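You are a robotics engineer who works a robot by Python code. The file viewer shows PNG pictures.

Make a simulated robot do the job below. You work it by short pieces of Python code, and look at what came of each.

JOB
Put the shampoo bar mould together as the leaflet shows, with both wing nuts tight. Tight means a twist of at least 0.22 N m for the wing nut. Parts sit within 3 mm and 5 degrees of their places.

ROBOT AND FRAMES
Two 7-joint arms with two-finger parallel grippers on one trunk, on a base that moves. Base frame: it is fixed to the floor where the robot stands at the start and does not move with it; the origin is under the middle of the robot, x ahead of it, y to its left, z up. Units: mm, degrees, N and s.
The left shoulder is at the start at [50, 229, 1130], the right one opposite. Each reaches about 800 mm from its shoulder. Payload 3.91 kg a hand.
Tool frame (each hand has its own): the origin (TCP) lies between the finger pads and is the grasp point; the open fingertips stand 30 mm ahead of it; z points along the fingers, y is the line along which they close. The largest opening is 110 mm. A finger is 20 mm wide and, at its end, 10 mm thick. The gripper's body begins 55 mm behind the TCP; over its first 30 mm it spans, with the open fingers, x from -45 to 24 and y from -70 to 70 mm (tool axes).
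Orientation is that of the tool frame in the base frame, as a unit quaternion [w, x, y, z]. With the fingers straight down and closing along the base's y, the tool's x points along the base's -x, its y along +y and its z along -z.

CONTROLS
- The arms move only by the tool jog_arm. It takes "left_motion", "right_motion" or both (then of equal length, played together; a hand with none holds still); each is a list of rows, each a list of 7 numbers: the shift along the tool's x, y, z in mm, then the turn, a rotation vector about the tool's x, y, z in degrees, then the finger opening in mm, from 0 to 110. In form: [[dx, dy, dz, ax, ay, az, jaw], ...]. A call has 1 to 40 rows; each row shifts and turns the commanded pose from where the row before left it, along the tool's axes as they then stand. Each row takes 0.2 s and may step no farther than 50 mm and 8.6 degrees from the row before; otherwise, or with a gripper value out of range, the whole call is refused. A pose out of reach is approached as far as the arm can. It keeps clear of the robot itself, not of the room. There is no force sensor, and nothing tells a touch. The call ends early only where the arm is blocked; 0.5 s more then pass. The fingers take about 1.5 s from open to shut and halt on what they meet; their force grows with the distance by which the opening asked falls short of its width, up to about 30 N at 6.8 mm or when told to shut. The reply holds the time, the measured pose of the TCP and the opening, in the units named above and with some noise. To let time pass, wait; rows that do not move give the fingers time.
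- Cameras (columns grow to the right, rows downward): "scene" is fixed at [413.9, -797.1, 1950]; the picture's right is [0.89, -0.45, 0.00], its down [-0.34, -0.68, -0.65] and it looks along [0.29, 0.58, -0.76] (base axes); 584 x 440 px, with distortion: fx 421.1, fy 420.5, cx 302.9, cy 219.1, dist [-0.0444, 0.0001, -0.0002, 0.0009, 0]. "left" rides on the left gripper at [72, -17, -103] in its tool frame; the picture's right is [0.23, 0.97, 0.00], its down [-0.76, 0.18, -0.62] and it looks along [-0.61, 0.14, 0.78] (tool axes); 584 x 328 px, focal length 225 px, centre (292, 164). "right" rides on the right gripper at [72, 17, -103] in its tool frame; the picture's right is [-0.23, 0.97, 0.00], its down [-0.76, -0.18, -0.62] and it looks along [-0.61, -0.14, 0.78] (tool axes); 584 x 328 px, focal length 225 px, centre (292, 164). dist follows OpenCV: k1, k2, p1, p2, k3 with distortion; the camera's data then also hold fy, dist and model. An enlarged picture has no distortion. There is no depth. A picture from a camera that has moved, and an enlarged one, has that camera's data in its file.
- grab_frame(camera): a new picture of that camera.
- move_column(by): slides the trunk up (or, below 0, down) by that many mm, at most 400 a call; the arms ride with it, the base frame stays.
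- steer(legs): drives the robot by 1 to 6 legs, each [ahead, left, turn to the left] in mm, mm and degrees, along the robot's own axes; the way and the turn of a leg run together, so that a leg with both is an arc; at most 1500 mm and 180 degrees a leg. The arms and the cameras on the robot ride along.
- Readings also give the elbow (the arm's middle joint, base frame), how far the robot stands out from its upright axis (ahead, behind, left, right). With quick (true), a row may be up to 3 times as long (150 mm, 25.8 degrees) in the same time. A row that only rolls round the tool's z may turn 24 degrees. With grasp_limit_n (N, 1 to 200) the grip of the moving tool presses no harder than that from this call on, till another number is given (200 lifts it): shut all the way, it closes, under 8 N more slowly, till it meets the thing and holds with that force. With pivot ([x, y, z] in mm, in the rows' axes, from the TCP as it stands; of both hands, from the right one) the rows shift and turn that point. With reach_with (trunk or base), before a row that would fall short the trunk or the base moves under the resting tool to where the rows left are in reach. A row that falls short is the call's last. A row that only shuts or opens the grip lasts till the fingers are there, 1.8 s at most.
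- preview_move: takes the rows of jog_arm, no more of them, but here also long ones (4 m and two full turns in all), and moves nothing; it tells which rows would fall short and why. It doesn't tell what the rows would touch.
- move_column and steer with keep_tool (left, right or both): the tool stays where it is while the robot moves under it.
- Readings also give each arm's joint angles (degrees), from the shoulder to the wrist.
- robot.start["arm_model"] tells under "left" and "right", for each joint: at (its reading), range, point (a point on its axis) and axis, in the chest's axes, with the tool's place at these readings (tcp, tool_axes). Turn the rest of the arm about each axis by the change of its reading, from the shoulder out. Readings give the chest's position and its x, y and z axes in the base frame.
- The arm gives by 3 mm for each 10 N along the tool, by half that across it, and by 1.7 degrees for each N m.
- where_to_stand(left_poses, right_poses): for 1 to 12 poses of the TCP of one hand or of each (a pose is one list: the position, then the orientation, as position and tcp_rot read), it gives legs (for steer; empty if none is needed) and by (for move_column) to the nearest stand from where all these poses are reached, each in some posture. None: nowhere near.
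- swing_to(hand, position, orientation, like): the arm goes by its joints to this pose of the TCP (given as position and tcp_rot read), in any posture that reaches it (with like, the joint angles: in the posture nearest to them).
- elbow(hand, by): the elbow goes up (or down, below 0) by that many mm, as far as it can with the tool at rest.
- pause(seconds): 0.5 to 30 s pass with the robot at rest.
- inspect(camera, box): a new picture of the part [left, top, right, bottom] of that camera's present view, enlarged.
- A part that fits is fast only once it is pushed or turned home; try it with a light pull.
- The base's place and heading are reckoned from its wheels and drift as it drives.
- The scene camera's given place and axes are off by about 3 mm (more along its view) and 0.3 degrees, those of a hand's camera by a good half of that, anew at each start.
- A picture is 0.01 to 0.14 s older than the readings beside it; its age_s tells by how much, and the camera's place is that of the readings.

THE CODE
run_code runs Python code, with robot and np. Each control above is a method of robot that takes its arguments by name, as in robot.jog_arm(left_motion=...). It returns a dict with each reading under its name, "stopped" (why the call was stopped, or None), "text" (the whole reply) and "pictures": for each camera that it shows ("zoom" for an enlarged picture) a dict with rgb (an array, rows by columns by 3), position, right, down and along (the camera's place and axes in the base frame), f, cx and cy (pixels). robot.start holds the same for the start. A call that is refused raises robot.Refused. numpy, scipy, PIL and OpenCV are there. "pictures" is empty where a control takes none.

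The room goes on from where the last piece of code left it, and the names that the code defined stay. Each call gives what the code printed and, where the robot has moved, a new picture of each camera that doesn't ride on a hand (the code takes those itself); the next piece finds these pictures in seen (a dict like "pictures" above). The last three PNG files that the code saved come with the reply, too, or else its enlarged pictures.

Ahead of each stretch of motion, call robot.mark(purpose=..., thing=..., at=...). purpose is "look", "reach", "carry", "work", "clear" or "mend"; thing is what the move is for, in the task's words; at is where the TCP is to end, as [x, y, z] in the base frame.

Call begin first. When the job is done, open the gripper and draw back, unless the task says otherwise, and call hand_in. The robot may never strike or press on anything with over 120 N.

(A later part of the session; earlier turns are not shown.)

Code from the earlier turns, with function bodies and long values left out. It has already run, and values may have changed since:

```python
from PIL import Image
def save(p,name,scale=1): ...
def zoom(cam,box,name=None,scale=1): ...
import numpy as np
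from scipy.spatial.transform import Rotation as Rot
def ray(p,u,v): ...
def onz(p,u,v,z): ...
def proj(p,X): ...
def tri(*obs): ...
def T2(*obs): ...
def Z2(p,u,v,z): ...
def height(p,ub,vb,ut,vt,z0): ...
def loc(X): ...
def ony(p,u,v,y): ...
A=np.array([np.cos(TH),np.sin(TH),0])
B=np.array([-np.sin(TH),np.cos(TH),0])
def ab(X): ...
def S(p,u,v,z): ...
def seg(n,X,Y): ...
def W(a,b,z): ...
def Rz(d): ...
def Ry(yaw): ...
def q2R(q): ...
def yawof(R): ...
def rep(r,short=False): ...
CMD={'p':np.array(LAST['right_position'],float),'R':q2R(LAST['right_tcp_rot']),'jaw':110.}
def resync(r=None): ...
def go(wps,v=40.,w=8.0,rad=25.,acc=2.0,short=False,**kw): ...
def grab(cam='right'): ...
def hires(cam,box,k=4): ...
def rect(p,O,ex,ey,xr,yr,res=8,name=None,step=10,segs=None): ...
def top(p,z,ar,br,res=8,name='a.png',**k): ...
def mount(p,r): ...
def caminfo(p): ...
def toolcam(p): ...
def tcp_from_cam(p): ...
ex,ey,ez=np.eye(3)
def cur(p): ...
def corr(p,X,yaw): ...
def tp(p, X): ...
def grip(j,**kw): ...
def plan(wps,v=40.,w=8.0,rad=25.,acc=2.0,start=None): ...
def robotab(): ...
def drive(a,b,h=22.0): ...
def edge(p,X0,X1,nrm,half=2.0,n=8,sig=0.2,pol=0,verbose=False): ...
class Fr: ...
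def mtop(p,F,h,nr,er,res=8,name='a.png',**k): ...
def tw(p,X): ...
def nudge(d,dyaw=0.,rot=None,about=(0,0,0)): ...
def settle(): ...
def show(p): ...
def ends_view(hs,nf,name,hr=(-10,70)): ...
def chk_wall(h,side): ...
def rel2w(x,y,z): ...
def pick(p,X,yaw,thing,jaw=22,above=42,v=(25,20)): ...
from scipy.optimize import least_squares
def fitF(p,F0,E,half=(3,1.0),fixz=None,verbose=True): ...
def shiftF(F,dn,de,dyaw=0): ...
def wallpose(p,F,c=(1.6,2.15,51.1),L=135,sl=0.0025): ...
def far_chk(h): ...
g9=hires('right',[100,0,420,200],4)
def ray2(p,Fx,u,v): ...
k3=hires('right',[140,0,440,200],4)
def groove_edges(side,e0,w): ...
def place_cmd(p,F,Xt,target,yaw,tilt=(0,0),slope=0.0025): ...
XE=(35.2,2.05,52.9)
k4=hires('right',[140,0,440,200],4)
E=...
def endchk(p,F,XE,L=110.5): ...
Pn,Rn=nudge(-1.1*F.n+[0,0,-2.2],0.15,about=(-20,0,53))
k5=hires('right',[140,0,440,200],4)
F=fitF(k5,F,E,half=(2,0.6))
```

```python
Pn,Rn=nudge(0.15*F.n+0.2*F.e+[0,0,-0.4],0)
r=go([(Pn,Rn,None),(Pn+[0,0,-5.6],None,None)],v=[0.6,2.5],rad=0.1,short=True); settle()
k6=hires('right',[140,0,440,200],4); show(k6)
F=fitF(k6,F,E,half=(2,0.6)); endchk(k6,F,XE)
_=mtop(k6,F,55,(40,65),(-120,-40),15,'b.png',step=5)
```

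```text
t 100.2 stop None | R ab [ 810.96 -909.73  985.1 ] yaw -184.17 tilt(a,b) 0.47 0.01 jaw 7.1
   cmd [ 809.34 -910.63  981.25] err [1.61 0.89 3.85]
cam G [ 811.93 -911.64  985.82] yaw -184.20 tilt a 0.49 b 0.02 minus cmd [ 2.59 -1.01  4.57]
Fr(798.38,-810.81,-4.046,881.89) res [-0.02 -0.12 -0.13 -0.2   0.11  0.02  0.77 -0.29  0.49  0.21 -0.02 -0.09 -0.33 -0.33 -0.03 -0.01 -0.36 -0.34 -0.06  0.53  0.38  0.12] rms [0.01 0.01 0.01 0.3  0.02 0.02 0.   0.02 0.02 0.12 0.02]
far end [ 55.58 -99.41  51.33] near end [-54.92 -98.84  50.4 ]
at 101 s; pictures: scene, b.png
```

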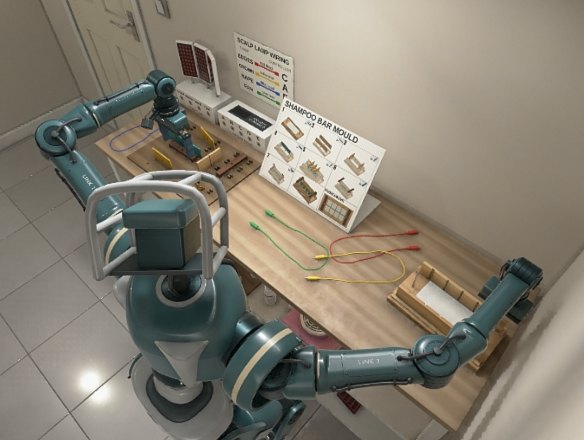

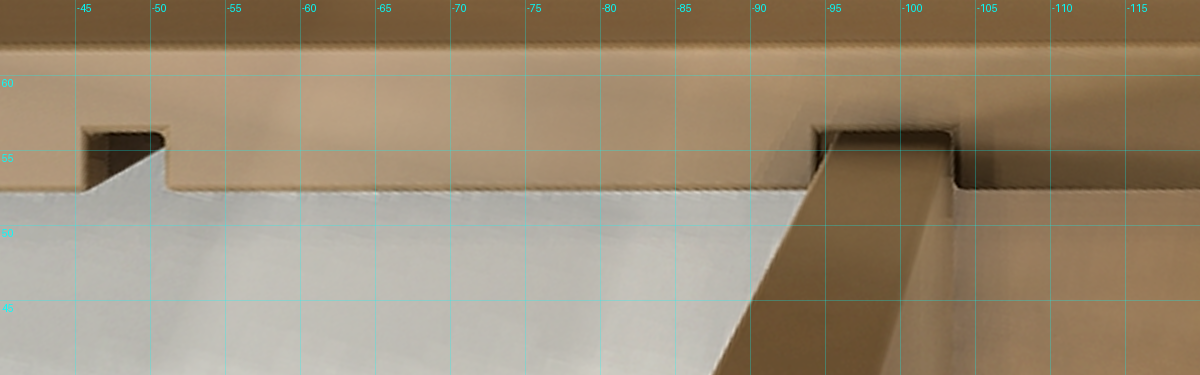

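```python
P2=CMD['p']+[0,0,-52.3]
r=go([(CMD['p']+[0,0,-43],None,None),(P2,None,None)],v=[8,3.5],rad=0.1,short=True); settle()
k7=hires('right',[140,0,440,200],4); show(k7); save(k7,'a.png',0.9)
print(F.loc(tw(k7,XE)))
_=mtop(k7,F,55,(0,70),(-140,-40),11,'b.png',step=5)
```

```text
t 103.1 stop None | R ab [ 811.38 -910.01  933.3 ] yaw -184.17 tilt(a,b) 0.36 0.03 jaw 7.1
   cmd [ 809.34 -910.63  928.95] err [2.04 0.61 4.35]
cam G [ 812.04 -913.18  934.89] yaw -183.87 tilt a 0.00 b -0.01 minus cmd [ 2.7  -2.55  5.93]
[  55.35 -100.8     0.11]
at 104 s; pictures: scene, a.png, b.png
```

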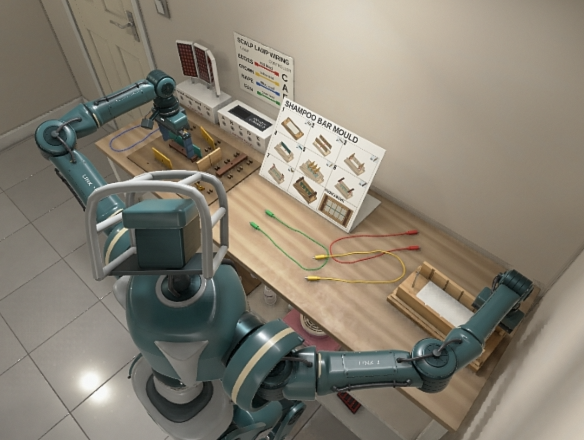

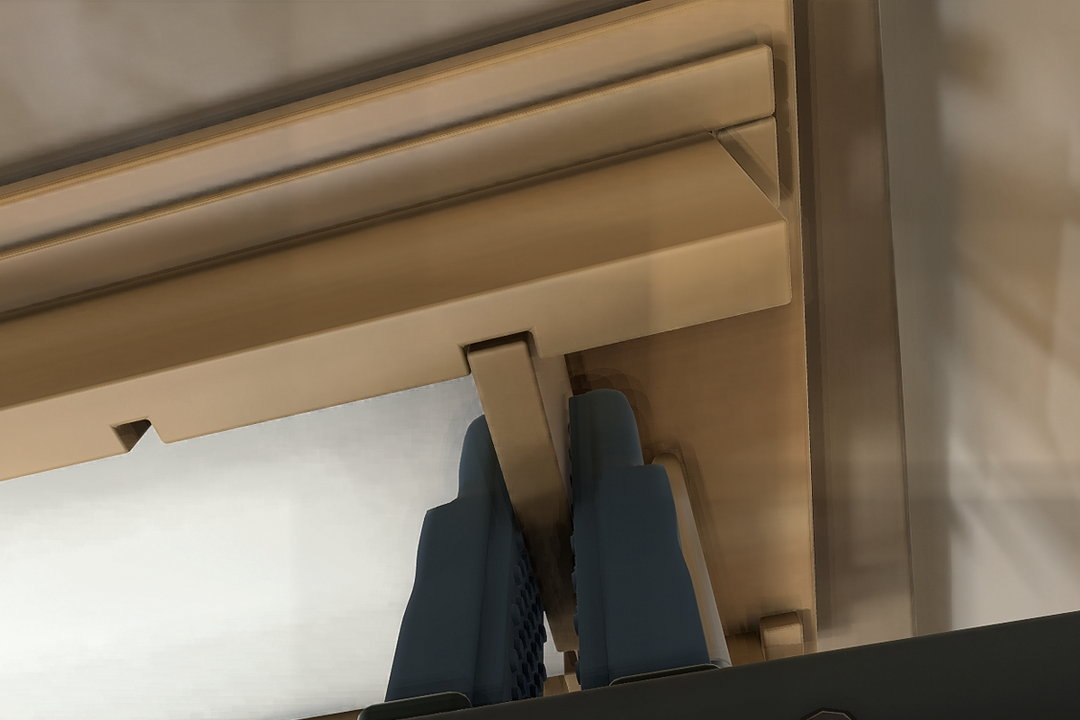

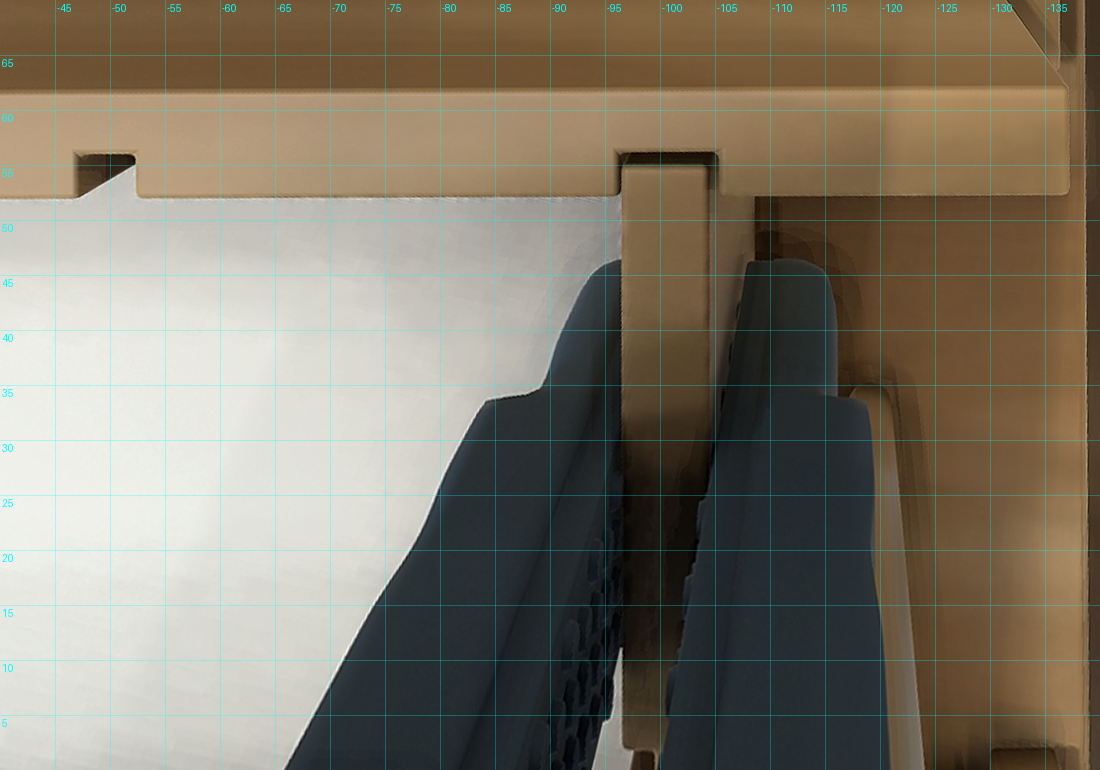

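```python
robot.mark(purpose='clear',thing='right end wall',at=(CMD['p']+[0,0,78]).tolist())
r=grip(24)
rb=robotab()[0]
rows,end=plan([(CMD['p']+[0,0,78],None,None)],v=25)
r=go([(CMD['p']+[0,0,80],None,None)],v=25,short=True)
k8=hires('right',[140,0,440,200],4); save(k8,'c.png',0.9)
robot.mark(purpose='reach',thing='left end wall',at=W(780,163,920).tolist())
r=go([(W(795,-650,1005),None,None),(W(775,rb[1]+55,992),-178.2,None)],v=45,rad=60)
r=drive(250,163-55); settle()
m1=hires('right',[200,0,440,200],4); show(m1); save(m1,'a.png')
_=top(m1,923,(700,850),(100,230),7,'b.png')
```

```text
t 104.2 stop None | R ab [ 812.15 -910.    934.2 ] yaw -183.94 tilt(a,b) -0.03 -0.11 jaw 24.6
t 105.8 stop None | R ab [ 811.31 -910.2  1012.7 ] yaw -184.05 tilt(a,b) 0.09 -0.14 jaw 24.6
   cmd [ 809.34 -910.63 1008.95] err [1.97 0.43 3.75]
t 109.3 stop None | R ab [ 774.26 -360.71  990.9 ] yaw -178.10 tilt(a,b) -0.06 -0.34 jaw 24.6
   joints [ 96.7  -2.7 -92.8  55.3 -82.9  91.6  57. ] elbow [ 602.07 -604.02 1170.4 ] robot [ 243.21 -415.89] 0.7 chest z 1135.0 out [633.0, 295.0, 542.0, 295.0]
   cmd [ 775.  -360.8  992. ] err [-0.74  0.09 -1.1 ]
t 114.6 stop None | R ab [784.39 163.57 991.2 ] yaw -178.23 tilt(a,b) -0.06 -0.34 jaw 24.6
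   joints [ 96.8  -2.7 -92.8  55.3 -82.9  91.6  57. ] elbow [ 611.21  -83.55 1171.2 ] robot [256.37 106.52] 0.6 chest z 1136.0 out [633.0, 295.0, 542.0, 295.0]
   cmd [785.39 160.45 992.  ] err [-0.99  3.12 -0.8 ] yaw -178.24
cam G [787.44 160.18 990.79] yaw -178.25 tilt a 0.11 b -0.27 minus cmd [ 2.06 -0.27 -1.21]
at 115 s; pictures: scene, c.png, a.png, b.png
```

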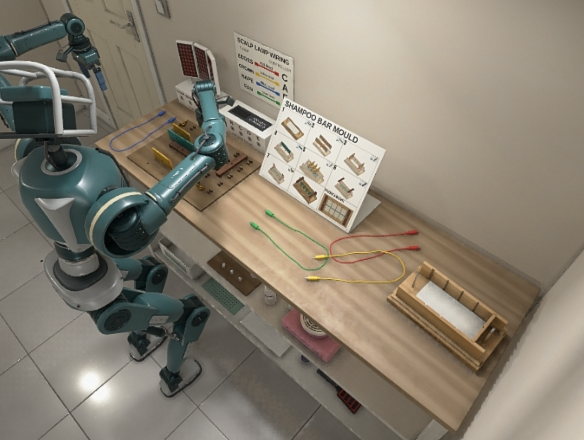

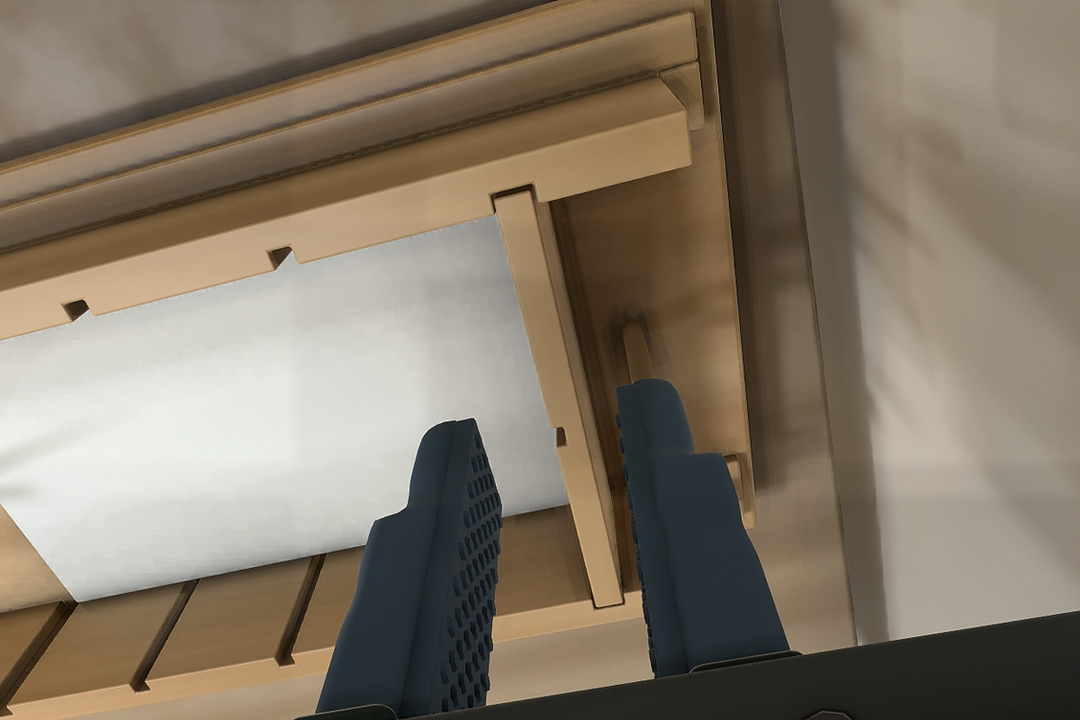

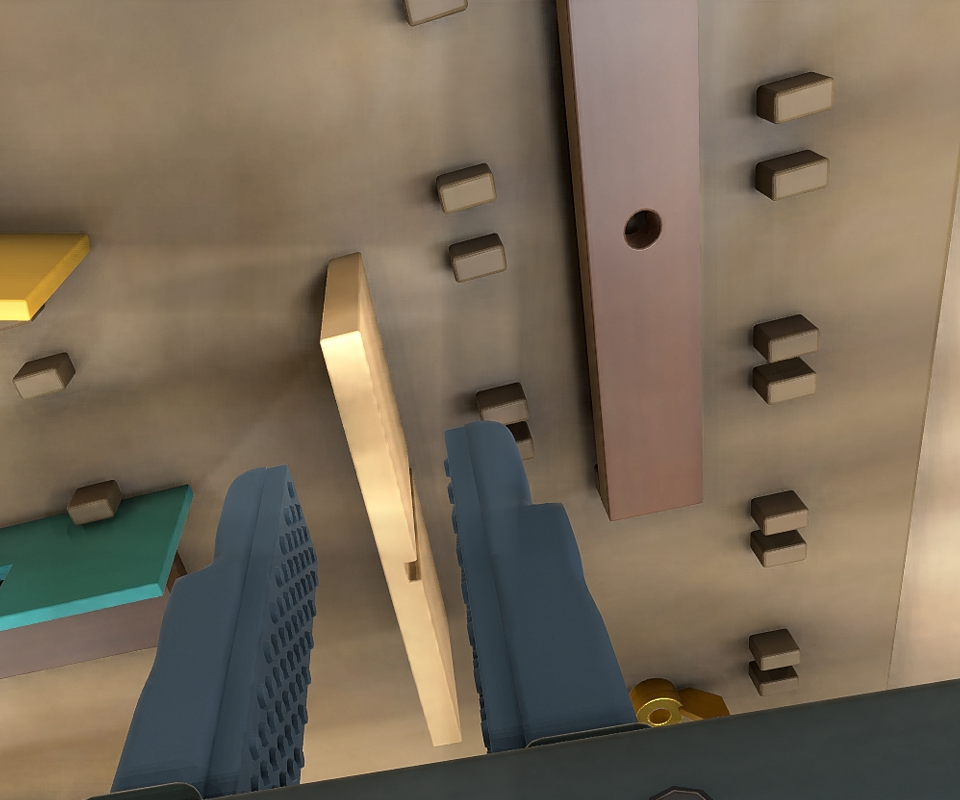

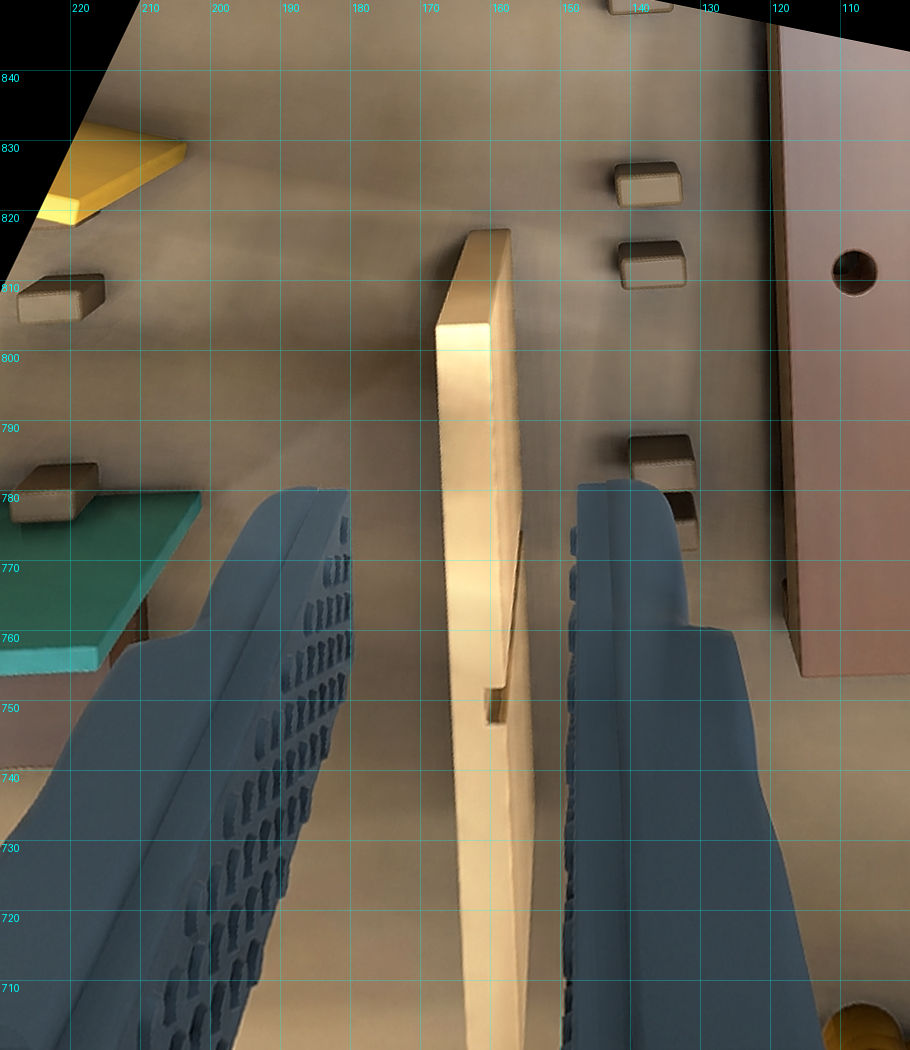

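```python
r=pick(m1,W(769.2,162.4,920),-177.5,'left end wall',24,above=45,v=(25,20))
m2=hires('right',[220,0,400,200],4); show(m2)
_=rect(toolcam(m2),np.array([0,0,-2.5]),ey,ex,(-35,35),(-25,70),8,'b.png',step=5)
```

```text
t 116.6 stop None | R ab [766.42 163.93 920.6 ] yaw -177.87 tilt(a,b) 0.05 -0.36 jaw 24.6
   cmd [767.14 162.67 921.21] err [-0.73  1.26 -0.61]
cam G [767.38 161.07 920.4 ] yaw -177.82 tilt a -0.05 b -0.29 minus cmd [ 0.23 -1.61 -0.81]
at 117 s; pictures: scene, b.png
```

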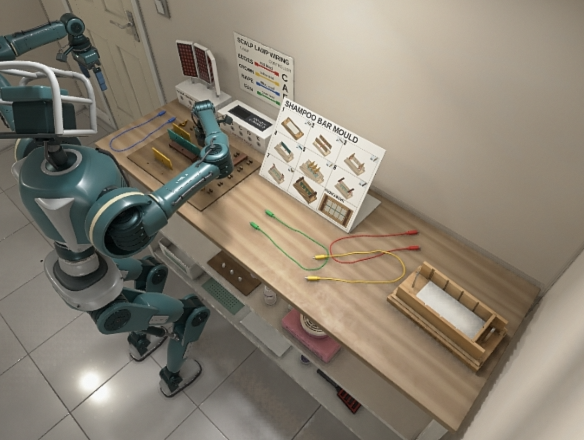

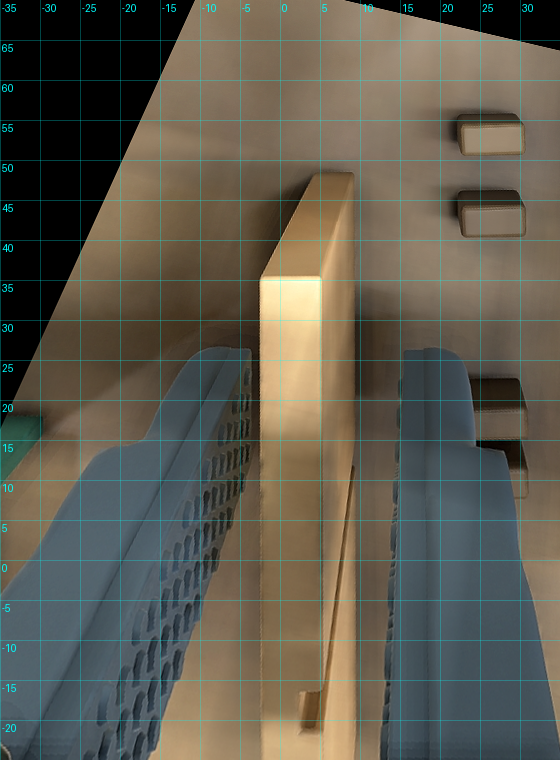

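```python
r=grip(0)
robot.mark(purpose='carry',thing='left end wall',at=W(835,-704,934).tolist())
r=go([(CMD['p']+[0,0,20],None,None),(CMD['p']+[0,0,108],None,None)],v=[12,30],short=True)
assert r['right_opening']>5
r=drive(250,-290)
assert r['right_opening']>5 and not r['stopped']
r=go([(W(830,-712,1024),-183.5,None)],v=42); settle()
m3=hires('right',[180,0,480,200],4); show(m3); save(m3,'a.png',0.9)
_=mtop(m3,F,55,(-70,90),(0,160),6.5,'b.png')
```

```text
t 117.4 stop None | R ab [766.36 164.06 920.7 ] yaw -177.51 tilt(a,b) 0.05 -0.36 jaw 7.7
t 119.2 stop None | R ab [ 765.81  164.83 1027.5 ] yaw -177.51 tilt(a,b) 0.17 -0.38 jaw 7.2
   cmd [ 767.14  162.67 1029.21] err [-1.34  2.15 -1.71]
t 123.1 stop None | R ab [ 762.28 -232.05 1027.4 ] yaw -177.18 tilt(a,b) 0.07 -0.24 jaw 7.2
   joints [100.4  -1.3 -90.5  60.1 -80.8  94.7  60. ] elbow [ 610.06 -486.02 1189.5 ] robot [ 248.56 -288.41] 0.8 chest z 1135.7 out [614.0, 295.0, 541.0, 295.0]
   cmd [ 764.2  -233.19 1029.21] err [-1.92  1.14 -1.81] yaw -177.17
t 126.4 stop None | R ab [ 828.23 -710.82 1025.  ] yaw -183.58 tilt(a,b) 0.17 -0.27 jaw 7.2
   joints [ 99.3  47.4 -91.2  54.1 -88.6  98.1  11.5] elbow [ 530.73 -732.02 1170.4 ] robot [ 248.71 -288.04] 0.8 chest z 1136.1 out [668.0, 295.0, 542.0, 503.0]
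   cmd [ 830. -712. 1024.] err [-1.77  1.18  1.  ]
cam G [ 828.94 -713.28 1025.94] yaw -183.78 tilt a 0.18 b -0.45 minus cmd [-1.06 -1.28  1.94]
at 127 s; pictures: scene, a.png, b.png
```

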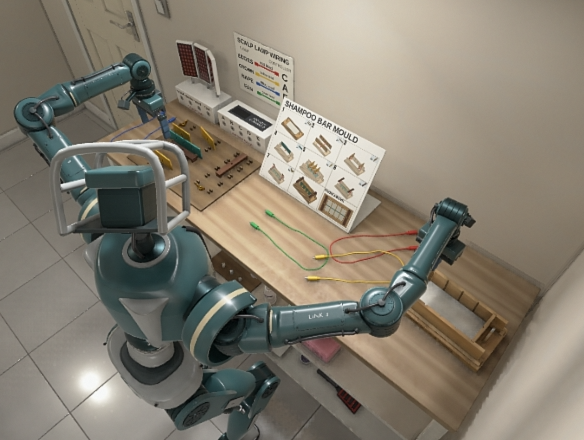

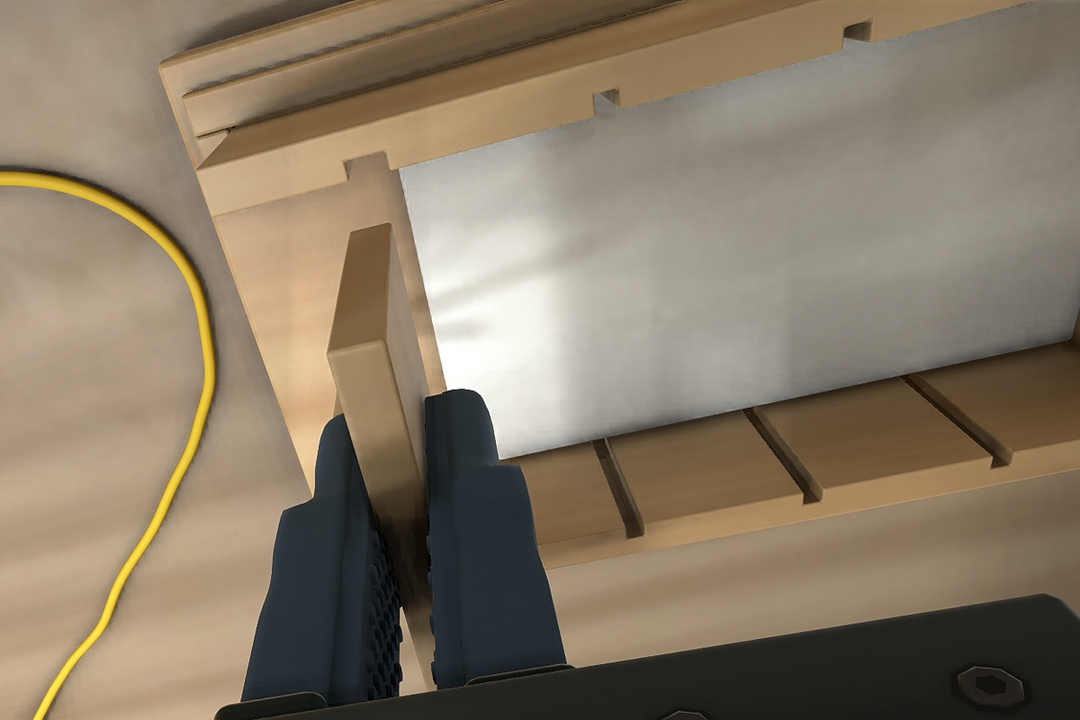

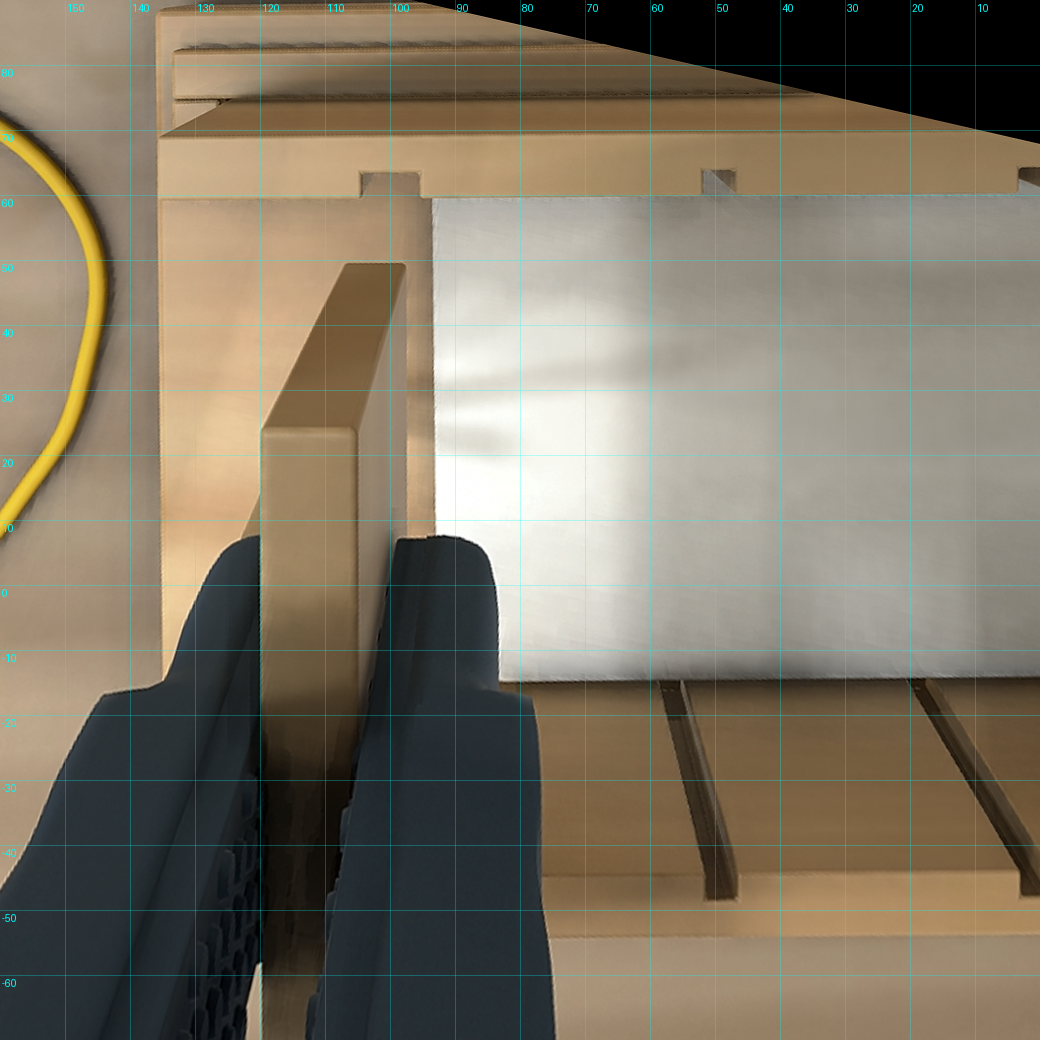

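```python
def groove_edges(side,e0,w):
    n0,n1=(side*52.9,side*55.6); w+=0.3
    return [((n0,e0+s*w/2,55),(n1,e0+s*w/2,55),(0,1,0),0) for s in (-1,1)]
F=shiftF(F,8.1,0.7,0.4)
EL=[((52.3,53,55),(52.3,88,55),(1,0,0),0),((52.3,5,55),(52.3,44,55),(1,0,0),0),((52.3,110,55),(52.3,132,55),(1,0,0),0),((-62.3,-20,55),(-62.3,65,55),(1,0,0),0),
   ((-51.5,-45,5),(-51.5,55,5),(1,0,0),1)]+groove_edges(1,0,5)+groove_edges(1,48.5,5)+groove_edges(1,99,9)+groove_edges(-1,48.5,5)+groove_edges(-1,0,5)
F=fitF(m3,F,EL,half=(1.5,0.7))
def part_meas(p,xe,zt,H,T,name=None):
    t=toolcam(p); y0,y1=2-T/2,2+T/2
    o=[edge(t,(2,y0,zt),(xe-2,y0,zt),ey,1),edge(t,(6,y1,zt+H),(xe-2,y1,zt+H),ey,1),edge(t,(xe,y0+.8,zt),(xe,y1-.8,zt),ex,1.3,n=4),edge(t,(xe,y0+.8,zt+H),(xe,y1-.8,zt+H),ex,1.3,n=4)]
    print('top y0',y0+o[0][:2],'bot y1',y1+o[1][:2],'top end',xe+o[2][:2],'bot end',xe+o[3][:2])
    if name:
        rect(t,np.array([0,0,zt]),ey,ex,(-10,15),(-25,55),12,name,step=5); I1=np.array(Image.open(name))
        rect(t,np.array([0,0,zt+H]),ey,ex,(-10,15),(-25,55),12,name,step=5); Image.fromarray(np.hstack([I1,np.array(Image.open(name))])).save(name)
part_meas(m3,35.3,-2.1,55,8,'b.png')
```

```text
Fr(806.23,-810.86,-3.675,880.99) res [-0.09 -0.24 -0.01 -0.1   0.02  0.11  0.   -0.06  0.38  0.2   0.34  0.34  0.65  0.44  0.25  0.05  0.   -0.03 -0.17 -0.19 -0.22 -0.22  0.24  0.3   0.03  0.13
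  0.07  0.08 -0.14 -0.08] rms [0.01 0.01 0.01 0.02 0.02 0.01 0.05 0.03 0.01 0.02 0.   0.01 0.03 0.02 0.01]
top y0 [-2.19 -1.65] bot y1 [6.16 6.2 ] top end [34.96 34.98] bot end [35.04 35.04]
at 127 s; pictures: b.png
```

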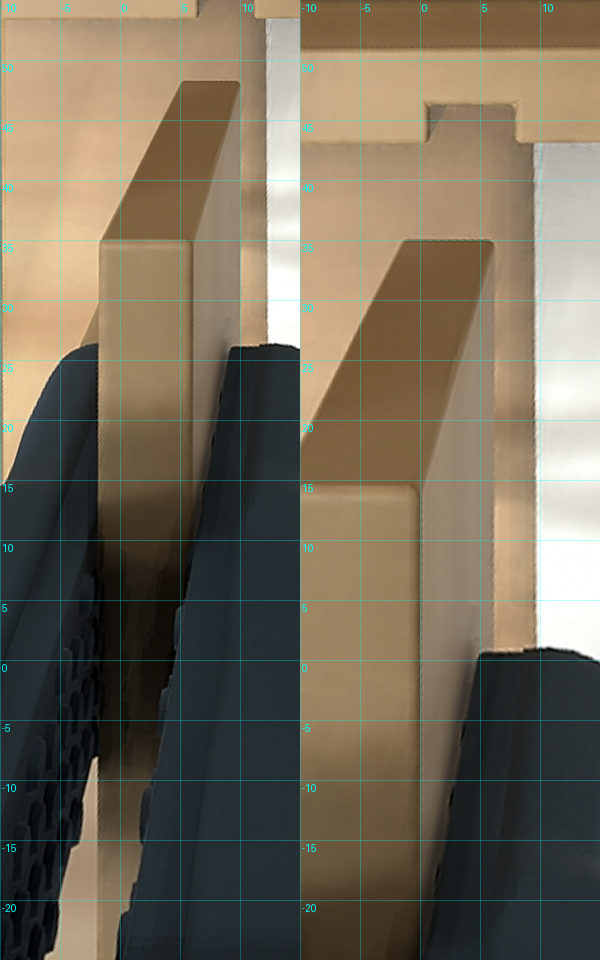

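```python
def rotcam(p,rv):
    Q=Rot.from_rotvec(rv,degrees=True).as_matrix(); o=dict(p)
    for k in ('right','down','along'): o[k]=Q@np.array(p[k])
    return o
TB=np.zeros(2)   # camera tilt error about tool x, y
def fit2(p0,F0,E,half=(2,0.7),verbose=True,wt=1.0,tb=None):
    F=Fr(F0.a,F0.b,F0.yaw,F0.z); tb=TB.copy() if tb is None else np.array(tb); Rt=tcp_from_cam(p0)[1]; tl=tb.copy()
    for hf in half:
        p=rotcam(p0,Rt[:,:2]@tl); Q0=Rot.from_rotvec(Rt[:,:2]@tl,degrees=True).as_matrix(); obs=[]
        for X0,X1,nr,pol in E:
            nv=nr[0]*F.n+nr[1]*F.e+np.array([0,0,nr[2]])
            o=edge(p,F(*X0),F(*X1),nv,half=hf,pol=pol,n=6)
            for X,d in ((X0,o[0]),(X1,o[1])):
                dd=Q0.T@(F(*X)+d*nv-p['position']); obs.append((dd/np.linalg.norm(dd),X0,X1,np.linalg.norm(np.array(X1)-X0),o[2]))
        def res(x):
            G=Fr(*x[:4]); Q=Rot.from_rotvec(Rt[:,:2]@x[4:],degrees=True).as_matrix(); out=[]
            for d,X0,X1,L,rms in obs:
                u=G(*X1)-G(*X0); m=np.cross(u,Q@d); m/=np.linalg.norm(m); out.append((G(*X0)-p['position'])@m)
            return np.array(out)
        wts=np.array([min(1,max(0.5,(o[3]/20)**.5))/(1+(o[4]/0.1)**2) for o in obs])
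        s=least_squares(lambda x:np.r_[wts*res(x),0.02*(x[3]-F0.z),0.05*(x[2]-F0.yaw),0.002*(x[0]-F0.a),0.002*(x[1]-F0.b),wt*(x[4:]-tb)],[F.a,F.b,F.yaw,F.z,*tl],loss='soft_l1',f_scale=0.15)
        F=Fr(*s.x[:4]); tl=s.x[4:]
    if verbose:
        rr=res(s.x); print(F,'tilt',tl,'res rms %.2f'%np.sqrt(np.mean((rr*wts)**2)),'worst',[(int(i//2),round(float(rr[i]),2)) for i in np.argsort(-np.abs(rr*wts))[:3]])
    return F,rotcam(p0,Rt[:,:2]@tl)
F_,p_=fit2(m3,F,EL,half=(1,0.7),wt=0.1)
ER=[((52.3,-90,55),(52.3,-53,55),(1,0,0),0),((52.3,-44,55),(52.3,-5,55),(1,0,0),0),((-62.3,-20,55),(-62.3,60,55),(1,0,0),0),((-62.3,-132,55),(-62.3,-110,55),(1,0,0),0),
   ((-51.5,-35,5),(-51.5,85,5),(1,0,0),1)]+groove_edges(1,0,5)+groove_edges(1,-48.5,5)+groove_edges(1,-99,9)+groove_edges(-1,48.5,5)+groove_edges(-1,0,5)
_=fit2(k3,Fr(799.37,-810.75,-4.002,881.63),ER,half=(1.2,0.7),wt=0.1)
EG=[((52.3,-90,55),(52.3,-53,55),(1,0,0),0),((52.3,5,55),(52.3,44,55),(1,0,0),0),((-62.3,-80,55),(-62.3,45,55),(1,0,0),0),((-51.5,-85,5),(-51.5,60,5),(1,0,0),1)]+sum([groove_edges(s,e0,5) for s in (1,-1) for e0 in (-48.5,0,48.5)],[])
_=fit2(g9,shiftF(Fr(788.26,-817.71,-4.647,883),0.5,0.8),EG,half=(1.5,0.7),wt=0.1)
```

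```text
Fr(804.86,-811.06,-3.718,882.64) tilt [-0.14 -0.45] res rms 0.06 worst [(0, -0.19), (2, 0.14), (6, 0.28)]
Fr(798.25,-811.14,-4.110,882.17) tilt [-0.3  -0.35] res rms 0.05 worst [(2, 0.16), (1, -0.11), (0, 0.11)]
Fr(786.97,-817.27,-4.659,882.75) tilt [ 0.4  -0.07] res rms 0.07 worst [(9, 0.31), (11, -0.3), (14, 0.27)]
at 127 s; pictures: none, as the robot has not moved
```

```python
def fit3(p0,F0,E,half=(2,0.7),wt=1.0,verbose=True):
    Rt=tcp_from_cam(p0)[1]; w_=-0.18*A+0.4*B
    F,p=fit2(p0,F0,E,half,verbose,wt,tb=(Rt.T@w_)[:2]); p['raw']=p0; return F,p
def place_cmd(p,F,Xt,target,yaw,tilt=(0,0),slope=0.0025):
    G,R=cur(p); z=cur(p.get('raw',p))[1][:,2]
    dy=(F.yaw+yaw+np.degrees(slope))-yawof(R); dy=(dy+180)%360-180
    want=np.array([0,0,-1.])+np.radians(tilt[0])*A+np.radians(tilt[1])*B
    rot=np.degrees(np.cross(z,want)); rot[2]=0
    d=F(*target)-tw(p,Xt); print('shift',F.loc(F(0,0,0)+d),'dyaw %.2f'%dy,'rot(a,b)',ab(rot)[:2])
    return nudge(d,dy,rot=rot,about=Xt)
F,pc=fit3(m3,F_,EL,half=(1,0.7))
XE=(35.05,2.3,52.9)
Pn,Rn=place_cmd(pc,F,XE,(55.4,99.0,58.5),-180,tilt=(0,-0.2))
robot.mark(purpose='carry',thing='left end wall',at=(Pn-[0,0,58]).tolist())
r=go([(Pn+[0,0,14],Rn,None),(Pn,None,None)],v=[15,8],rad=10,short=True); settle()
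m4=hires('right',[180,0,480,200],4); show(m4)
EL2=[((52.3,53,55),(52.3,88,55),(1,0,0),0),((52.3,5,55),(52.3,44,55),(1,0,0),0),((52.3,110,55),(52.3,132,55),(1,0,0),0),((-51.5,-30,5),(-51.5,55,5),(1,0,0),1),((-52.3,5,55),(-52.3,44,55),(1,0,0),0)]+groove_edges(1,0,5)+groove_edges(1,48.5,5)+groove_edges(1,99,9)+groove_edges(-1,48.5,5)
F,pc=fit3(m4,F,EL2); endchk(pc,F,XE)
_=mtop(pc,F,55,(35,65),(40,125),14,'b.png',step=5)
```

```text
Fr(804.92,-811.24,-3.730,882.63) tilt [-0.19 -0.43] res rms 0.07 worst [(0, -0.2), (2, 0.17), (6, 0.29)]
shift [  4.41   0.62 -32.27] dyaw 0.19 rot(a,b) [0.25 0.18]
t 128.2 stop None | R ab [ 833.95 -711.62  993.9 ] yaw -183.25 tilt(a,b) -0.25 -0.06 jaw 7.2
   cmd [ 834.59 -712.02  991.86] err [-0.65  0.4   2.04]
cam G [ 834.38 -713.59  994.16] yaw -183.18 tilt a -0.20 b 0.01 minus cmd [-0.22 -1.57  2.3 ]
Fr(805.42,-811.37,-3.609,882.90) tilt [-0.23 -0.41] res rms 0.04 worst [(11, 0.21), (0, -0.08), (10, -0.19)]
far end [55.81 99.02 58.45] near end [-54.69  98.47  59.63]
at 129 s; pictures: scene, b.png
```

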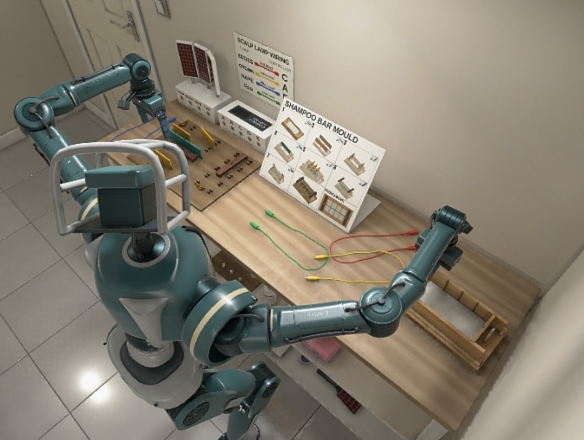

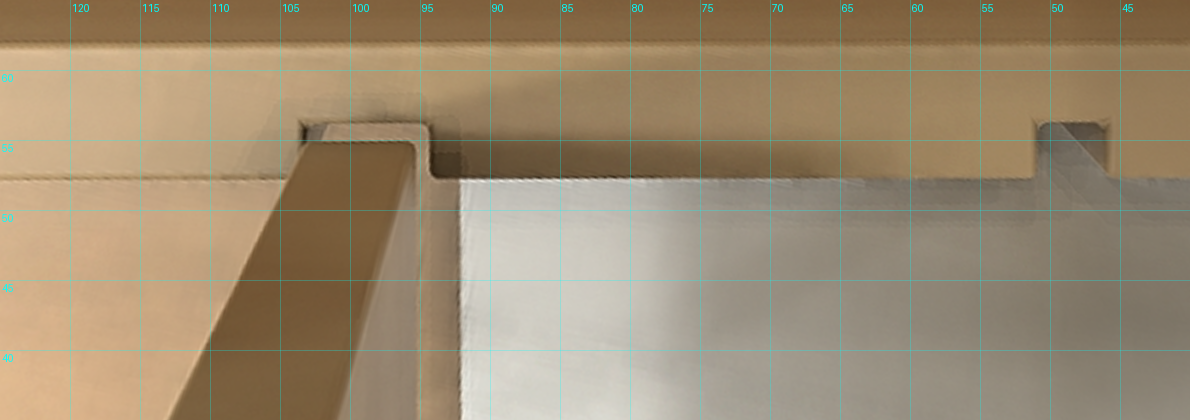

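```python
Pn,Rn=nudge(-0.4*F.n+0.25*F.e+[0,0,-1.2],0)
r=go([(Pn,Rn,None),(Pn+[0,0,-6.3],None,None)],v=[1.0,2.5],rad=0.1,short=True); settle()
m5=hires('right',[180,0,480,200],4); show(m5)
F,pc=fit3(m5,F,EL2); endchk(pc,F,XE)
_=mtop(pc,F,55,(35,65),(40,125),14,'b.png',step=5)
```

```text
t 130.1 stop None | R ab [ 832.94 -711.97  985.9 ] yaw -183.36 tilt(a,b) -0.11 0.03 jaw 7.2
   cmd [ 834.21 -711.75  984.36] err [-1.27 -0.22  1.54]
cam G [ 834.62 -713.77  987.44] yaw -183.31 tilt a -0.19 b 0.04 minus cmd [ 0.41 -2.03  3.08]
Fr(806.09,-811.59,-3.610,883.71) tilt [-0.18 -0.39] res rms 0.04 worst [(11, 0.19), (9, -0.58), (2, -0.06)]
far end [55.44 99.12 50.94] near end [-55.05  98.82  52.06]
at 131 s; pictures: scene, b.png
```

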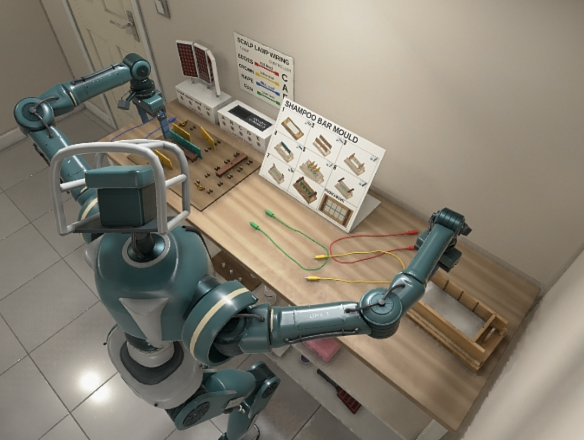

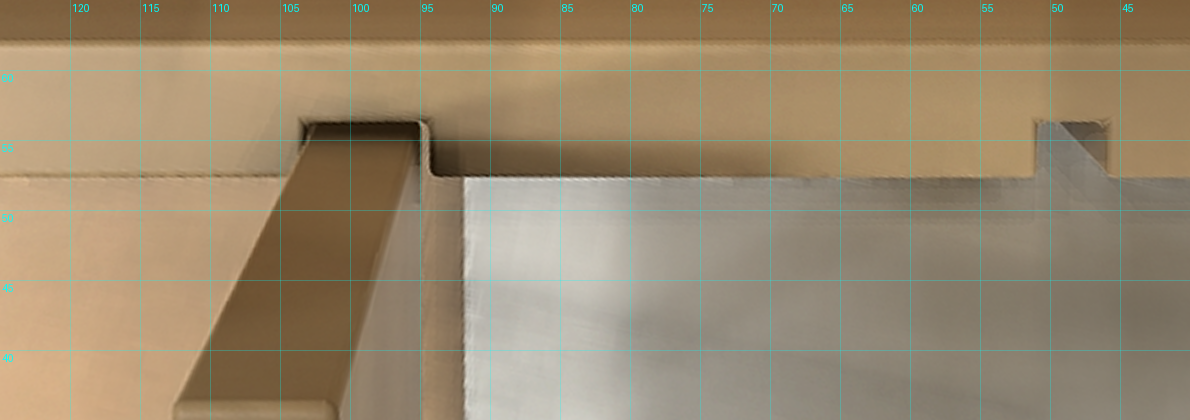

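```python
P2=CMD['p']+[0,0,-53.0]
r=go([(CMD['p']+[0,0,-43],None,None),(P2,None,None)],v=[8,3.5],rad=0.1,short=True); settle()
m6=hires('right',[180,0,480,200],4); show(m6); save(m6,'a.png',0.9)
EL3=[((52.3,53,55),(52.3,88,55),(1,0,0),0),((52.3,20,55),(52.3,44,55),(1,0,0),0),((52.3,110,55),(52.3,132,55),(1,0,0),0)]+groove_edges(1,48.5,5)+groove_edges(1,99,9)+[((53,135,55),(61,135,55),(0,1,0),0)]
F2,pc=fit3(m6,F,EL3,wt=3); endchk(pc,F2,XE)
```

```text
t 132.9 stop None | R ab [ 831.91 -711.33  935.4 ] yaw -183.36 tilt(a,b) 0.00 0.00 jaw 7.2
   cmd [ 834.21 -711.75  931.36] err [-2.31  0.41  4.04]
cam G [ 833.17 -713.05  935.62] yaw -183.27 tilt a -0.09 b -0.01 minus cmd [-1.04 -1.3   4.26]
Fr(805.23,-810.43,-3.581,882.23) tilt [-0.2  -0.39] res rms 0.06 worst [(5, -0.25), (5, -0.24), (2, -0.08)]
far end [55.03 98.57  0.64] near end [-55.47  98.25   1.57]
at 133 s; pictures: scene, a.png
```

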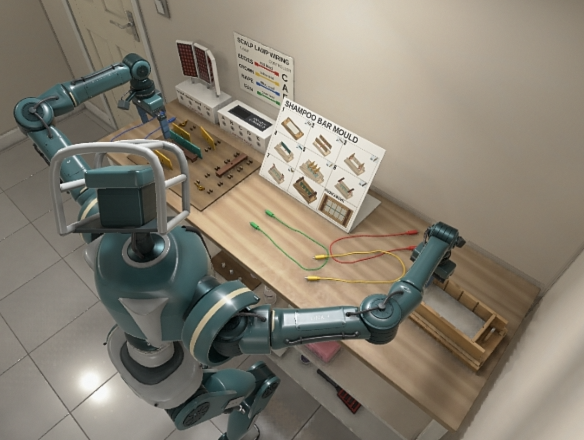

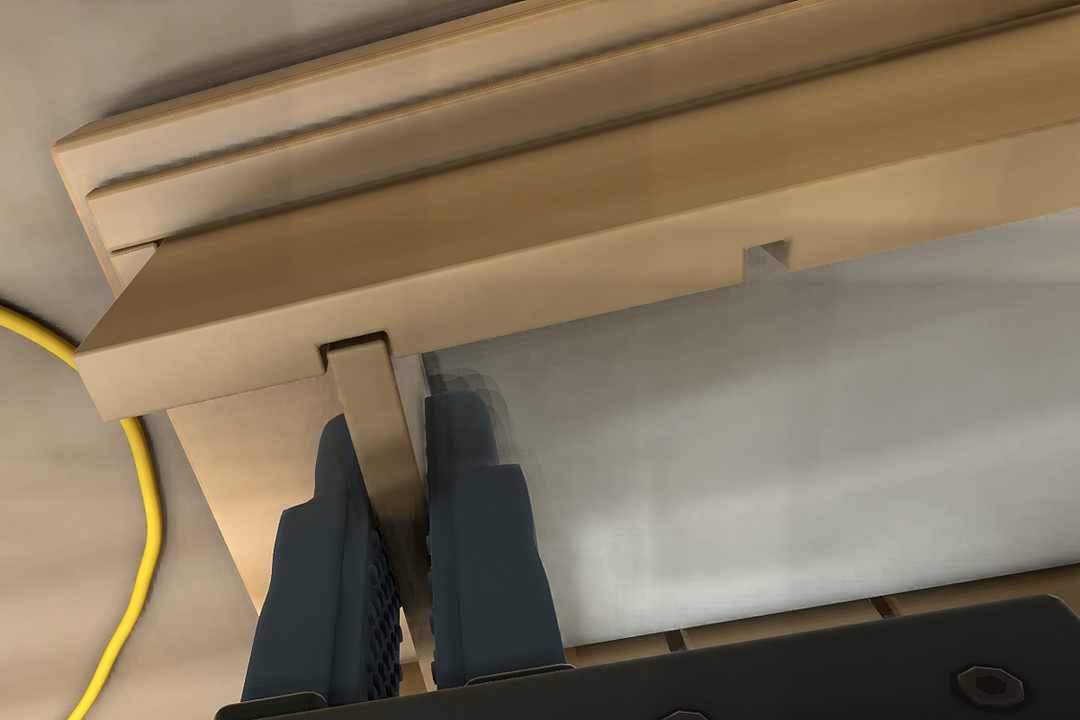

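```python
robot.mark(purpose='clear',thing='left end wall',at=(CMD['p']+[0,0,80]).tolist())
r=grip(24)
r=go([(CMD['p']+[0,0,80],None,None)],v=25,short=True)
m7=hires('right',[180,0,520,200],4); save(m7,'c.png',0.8)
F7,pc=fit3(m7,F,EL)
_=mtop(pc,F7,55,(-65,65),(80,115),9,'a.png',step=5); I1=np.array(Image.open('a.png'))
ER2=[((52.3,-90,55),(52.3,-53,55),(1,0,0),0),((52.3,-44,55),(52.3,-5,55),(1,0,0),0),((52.3,-132,55),(52.3,-107,55),(1,0,0),0),((-62.3,0,55),(-62.3,60,55),(1,0,0),0),((-62.3,-110,55),(-62.3,-70,55),(1,0,0),0),
   ((-51.5,-35,5),(-51.5,85,5),(1,0,0),1)]+groove_edges(1,0,5)+groove_edges(1,-48.5,5)+groove_edges(-1,48.5,5)+groove_edges(-1,0,5)
F8,pc8=fit3(k8,Fr(798.0,-811.0,-4.0,882.5),ER2,half=(2.5,0.7))
_=mtop(pc8,F8,55,(-65,65),(-115,-80),9,'a.png',step=5); Image.fromarray(np.hstack([I1,np.array(Image.open('a.png'))])).save('a.png')
print('left groove',edge(pc,F7(2.5,95.5,55),F7(2.5,97.5,55),F7.n,1.5,n=4),edge(pc,F7(-2.5,95.5,55),F7(-2.5,97.5,55),F7.n,1.5,n=4))
print('right groove',edge(pc8,F8(2.5,-95.5,55),F8(2.5,-97.5,55),F8.n,1.5,n=4),edge(pc8,F8(-2.5,-95.5,55),F8(-2.5,-97.5,55),F8.n,1.5,n=4))
```

```text
t 134.2 stop None | R ab [ 831.31 -711.2   933.1 ] yaw -183.36 tilt(a,b) 0.00 0.00 jaw 24.2
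t 135.8 stop None | R ab [ 832.21 -710.05 1013.1 ] yaw -183.36 tilt(a,b) 0.00 0.00 jaw 24.2
   cmd [ 834.21 -711.75 1011.36] err [-2.    1.69  1.74]
Fr(805.81,-810.57,-3.537,883.19) tilt [-0.06 -0.36] res rms 0.09 worst [(2, 0.32), (10, 0.62), (14, -0.28)]
Fr(799.10,-810.90,-4.099,882.07) tilt [-0.24 -0.31] res rms 0.07 worst [(1, -0.17), (2, 0.15), (3, 0.22)]
left groove [-0.24 -0.08  0.  ] [-0.23 -0.13  0.01]
right groove [-0.18 -0.18  0.  ] [-0.42 -0.24  0.03]
at 136 s; pictures: scene, c.png, a.png
```

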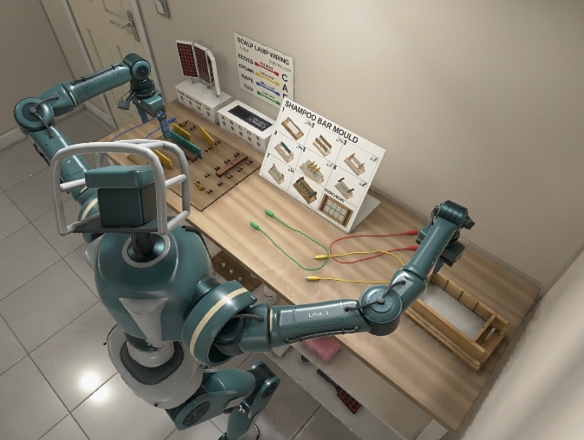

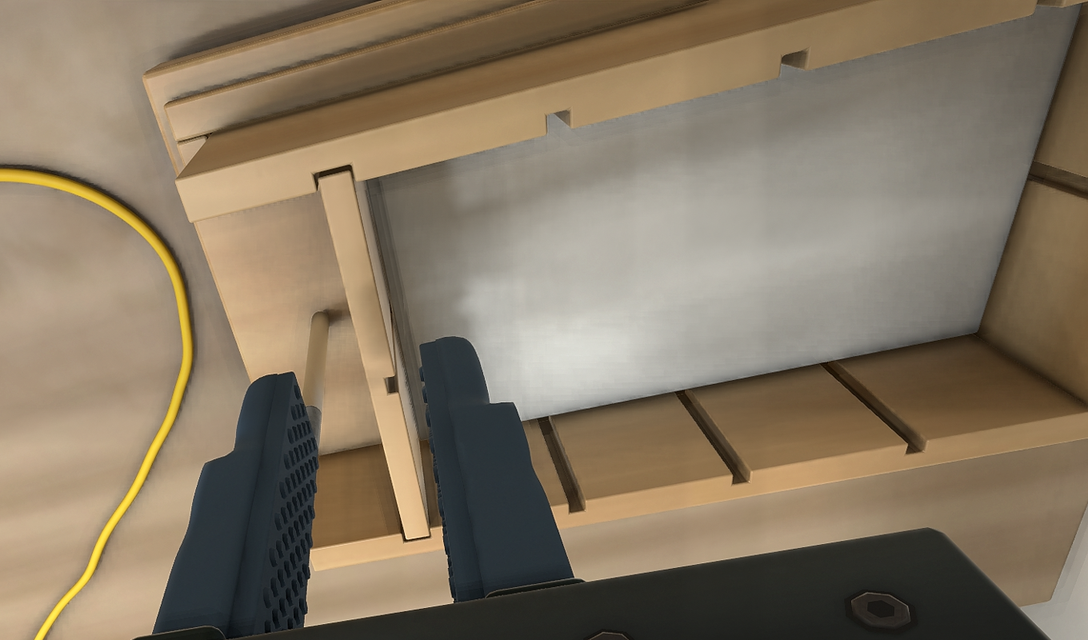

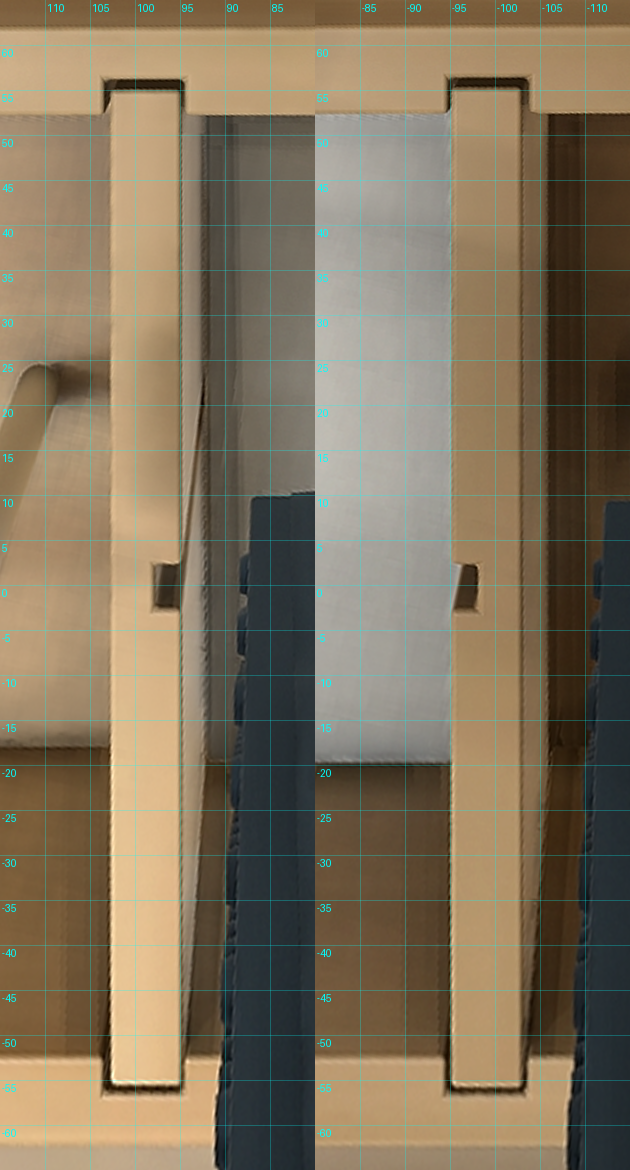

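```python
rb=robotab()[0]
robot.mark(purpose='reach',thing='teal divider',at=W(750,323,922).tolist())
r=go([(W(800,-560,1005),-160,None),(W(758,rb[1]+70,990),-87.2,20)],v=45,rad=60)
r=drive(236,323-70); settle()
n1=hires('right',[200,0,440,200],4); show(n1); save(n1,'a.png')
_=top(n1,918,(700,830),(245,400),7,'b.png')
```

```text
t 139.3 stop None | R ab [ 755.61 -217.6   988.  ] yaw -87.25 tilt(a,b) 0.20 -0.28 jaw 20.1
   joints [ 95.6  -2.8 -89.1  61.1 -85.7  93.5 -27.7] elbow [ 613.11 -478.73 1162.1 ] robot [ 248.71 -288.04] 0.8 chest z 1129.1 out [563.0, 295.0, 542.0, 295.0]
   cmd [ 758.   -218.04  990.  ] err [-2.39  0.44 -2.  ]
t 144.4 stop None | R ab [738.39 321.72 989.  ] yaw -87.25 tilt(a,b) 0.20 -0.28 jaw 20.1
   joints [ 95.6  -2.8 -89.1  61.1 -85.7  93.5 -27.6] elbow [ 593.88   58.81 1158.9 ] robot [236.62 242.63] 1.2 chest z 1128.7 out [563.0, 295.0, 543.0, 295.0]
   cmd [740.98 320.2  990.  ] err [-2.59  1.52 -1.  ] yaw -87.09
cam G [740.7  321.68 989.75] yaw -87.16 tilt a 0.10 b -0.30 minus cmd [-0.28  1.48 -0.25]
at 145 s; pictures: scene, a.png, b.png
```

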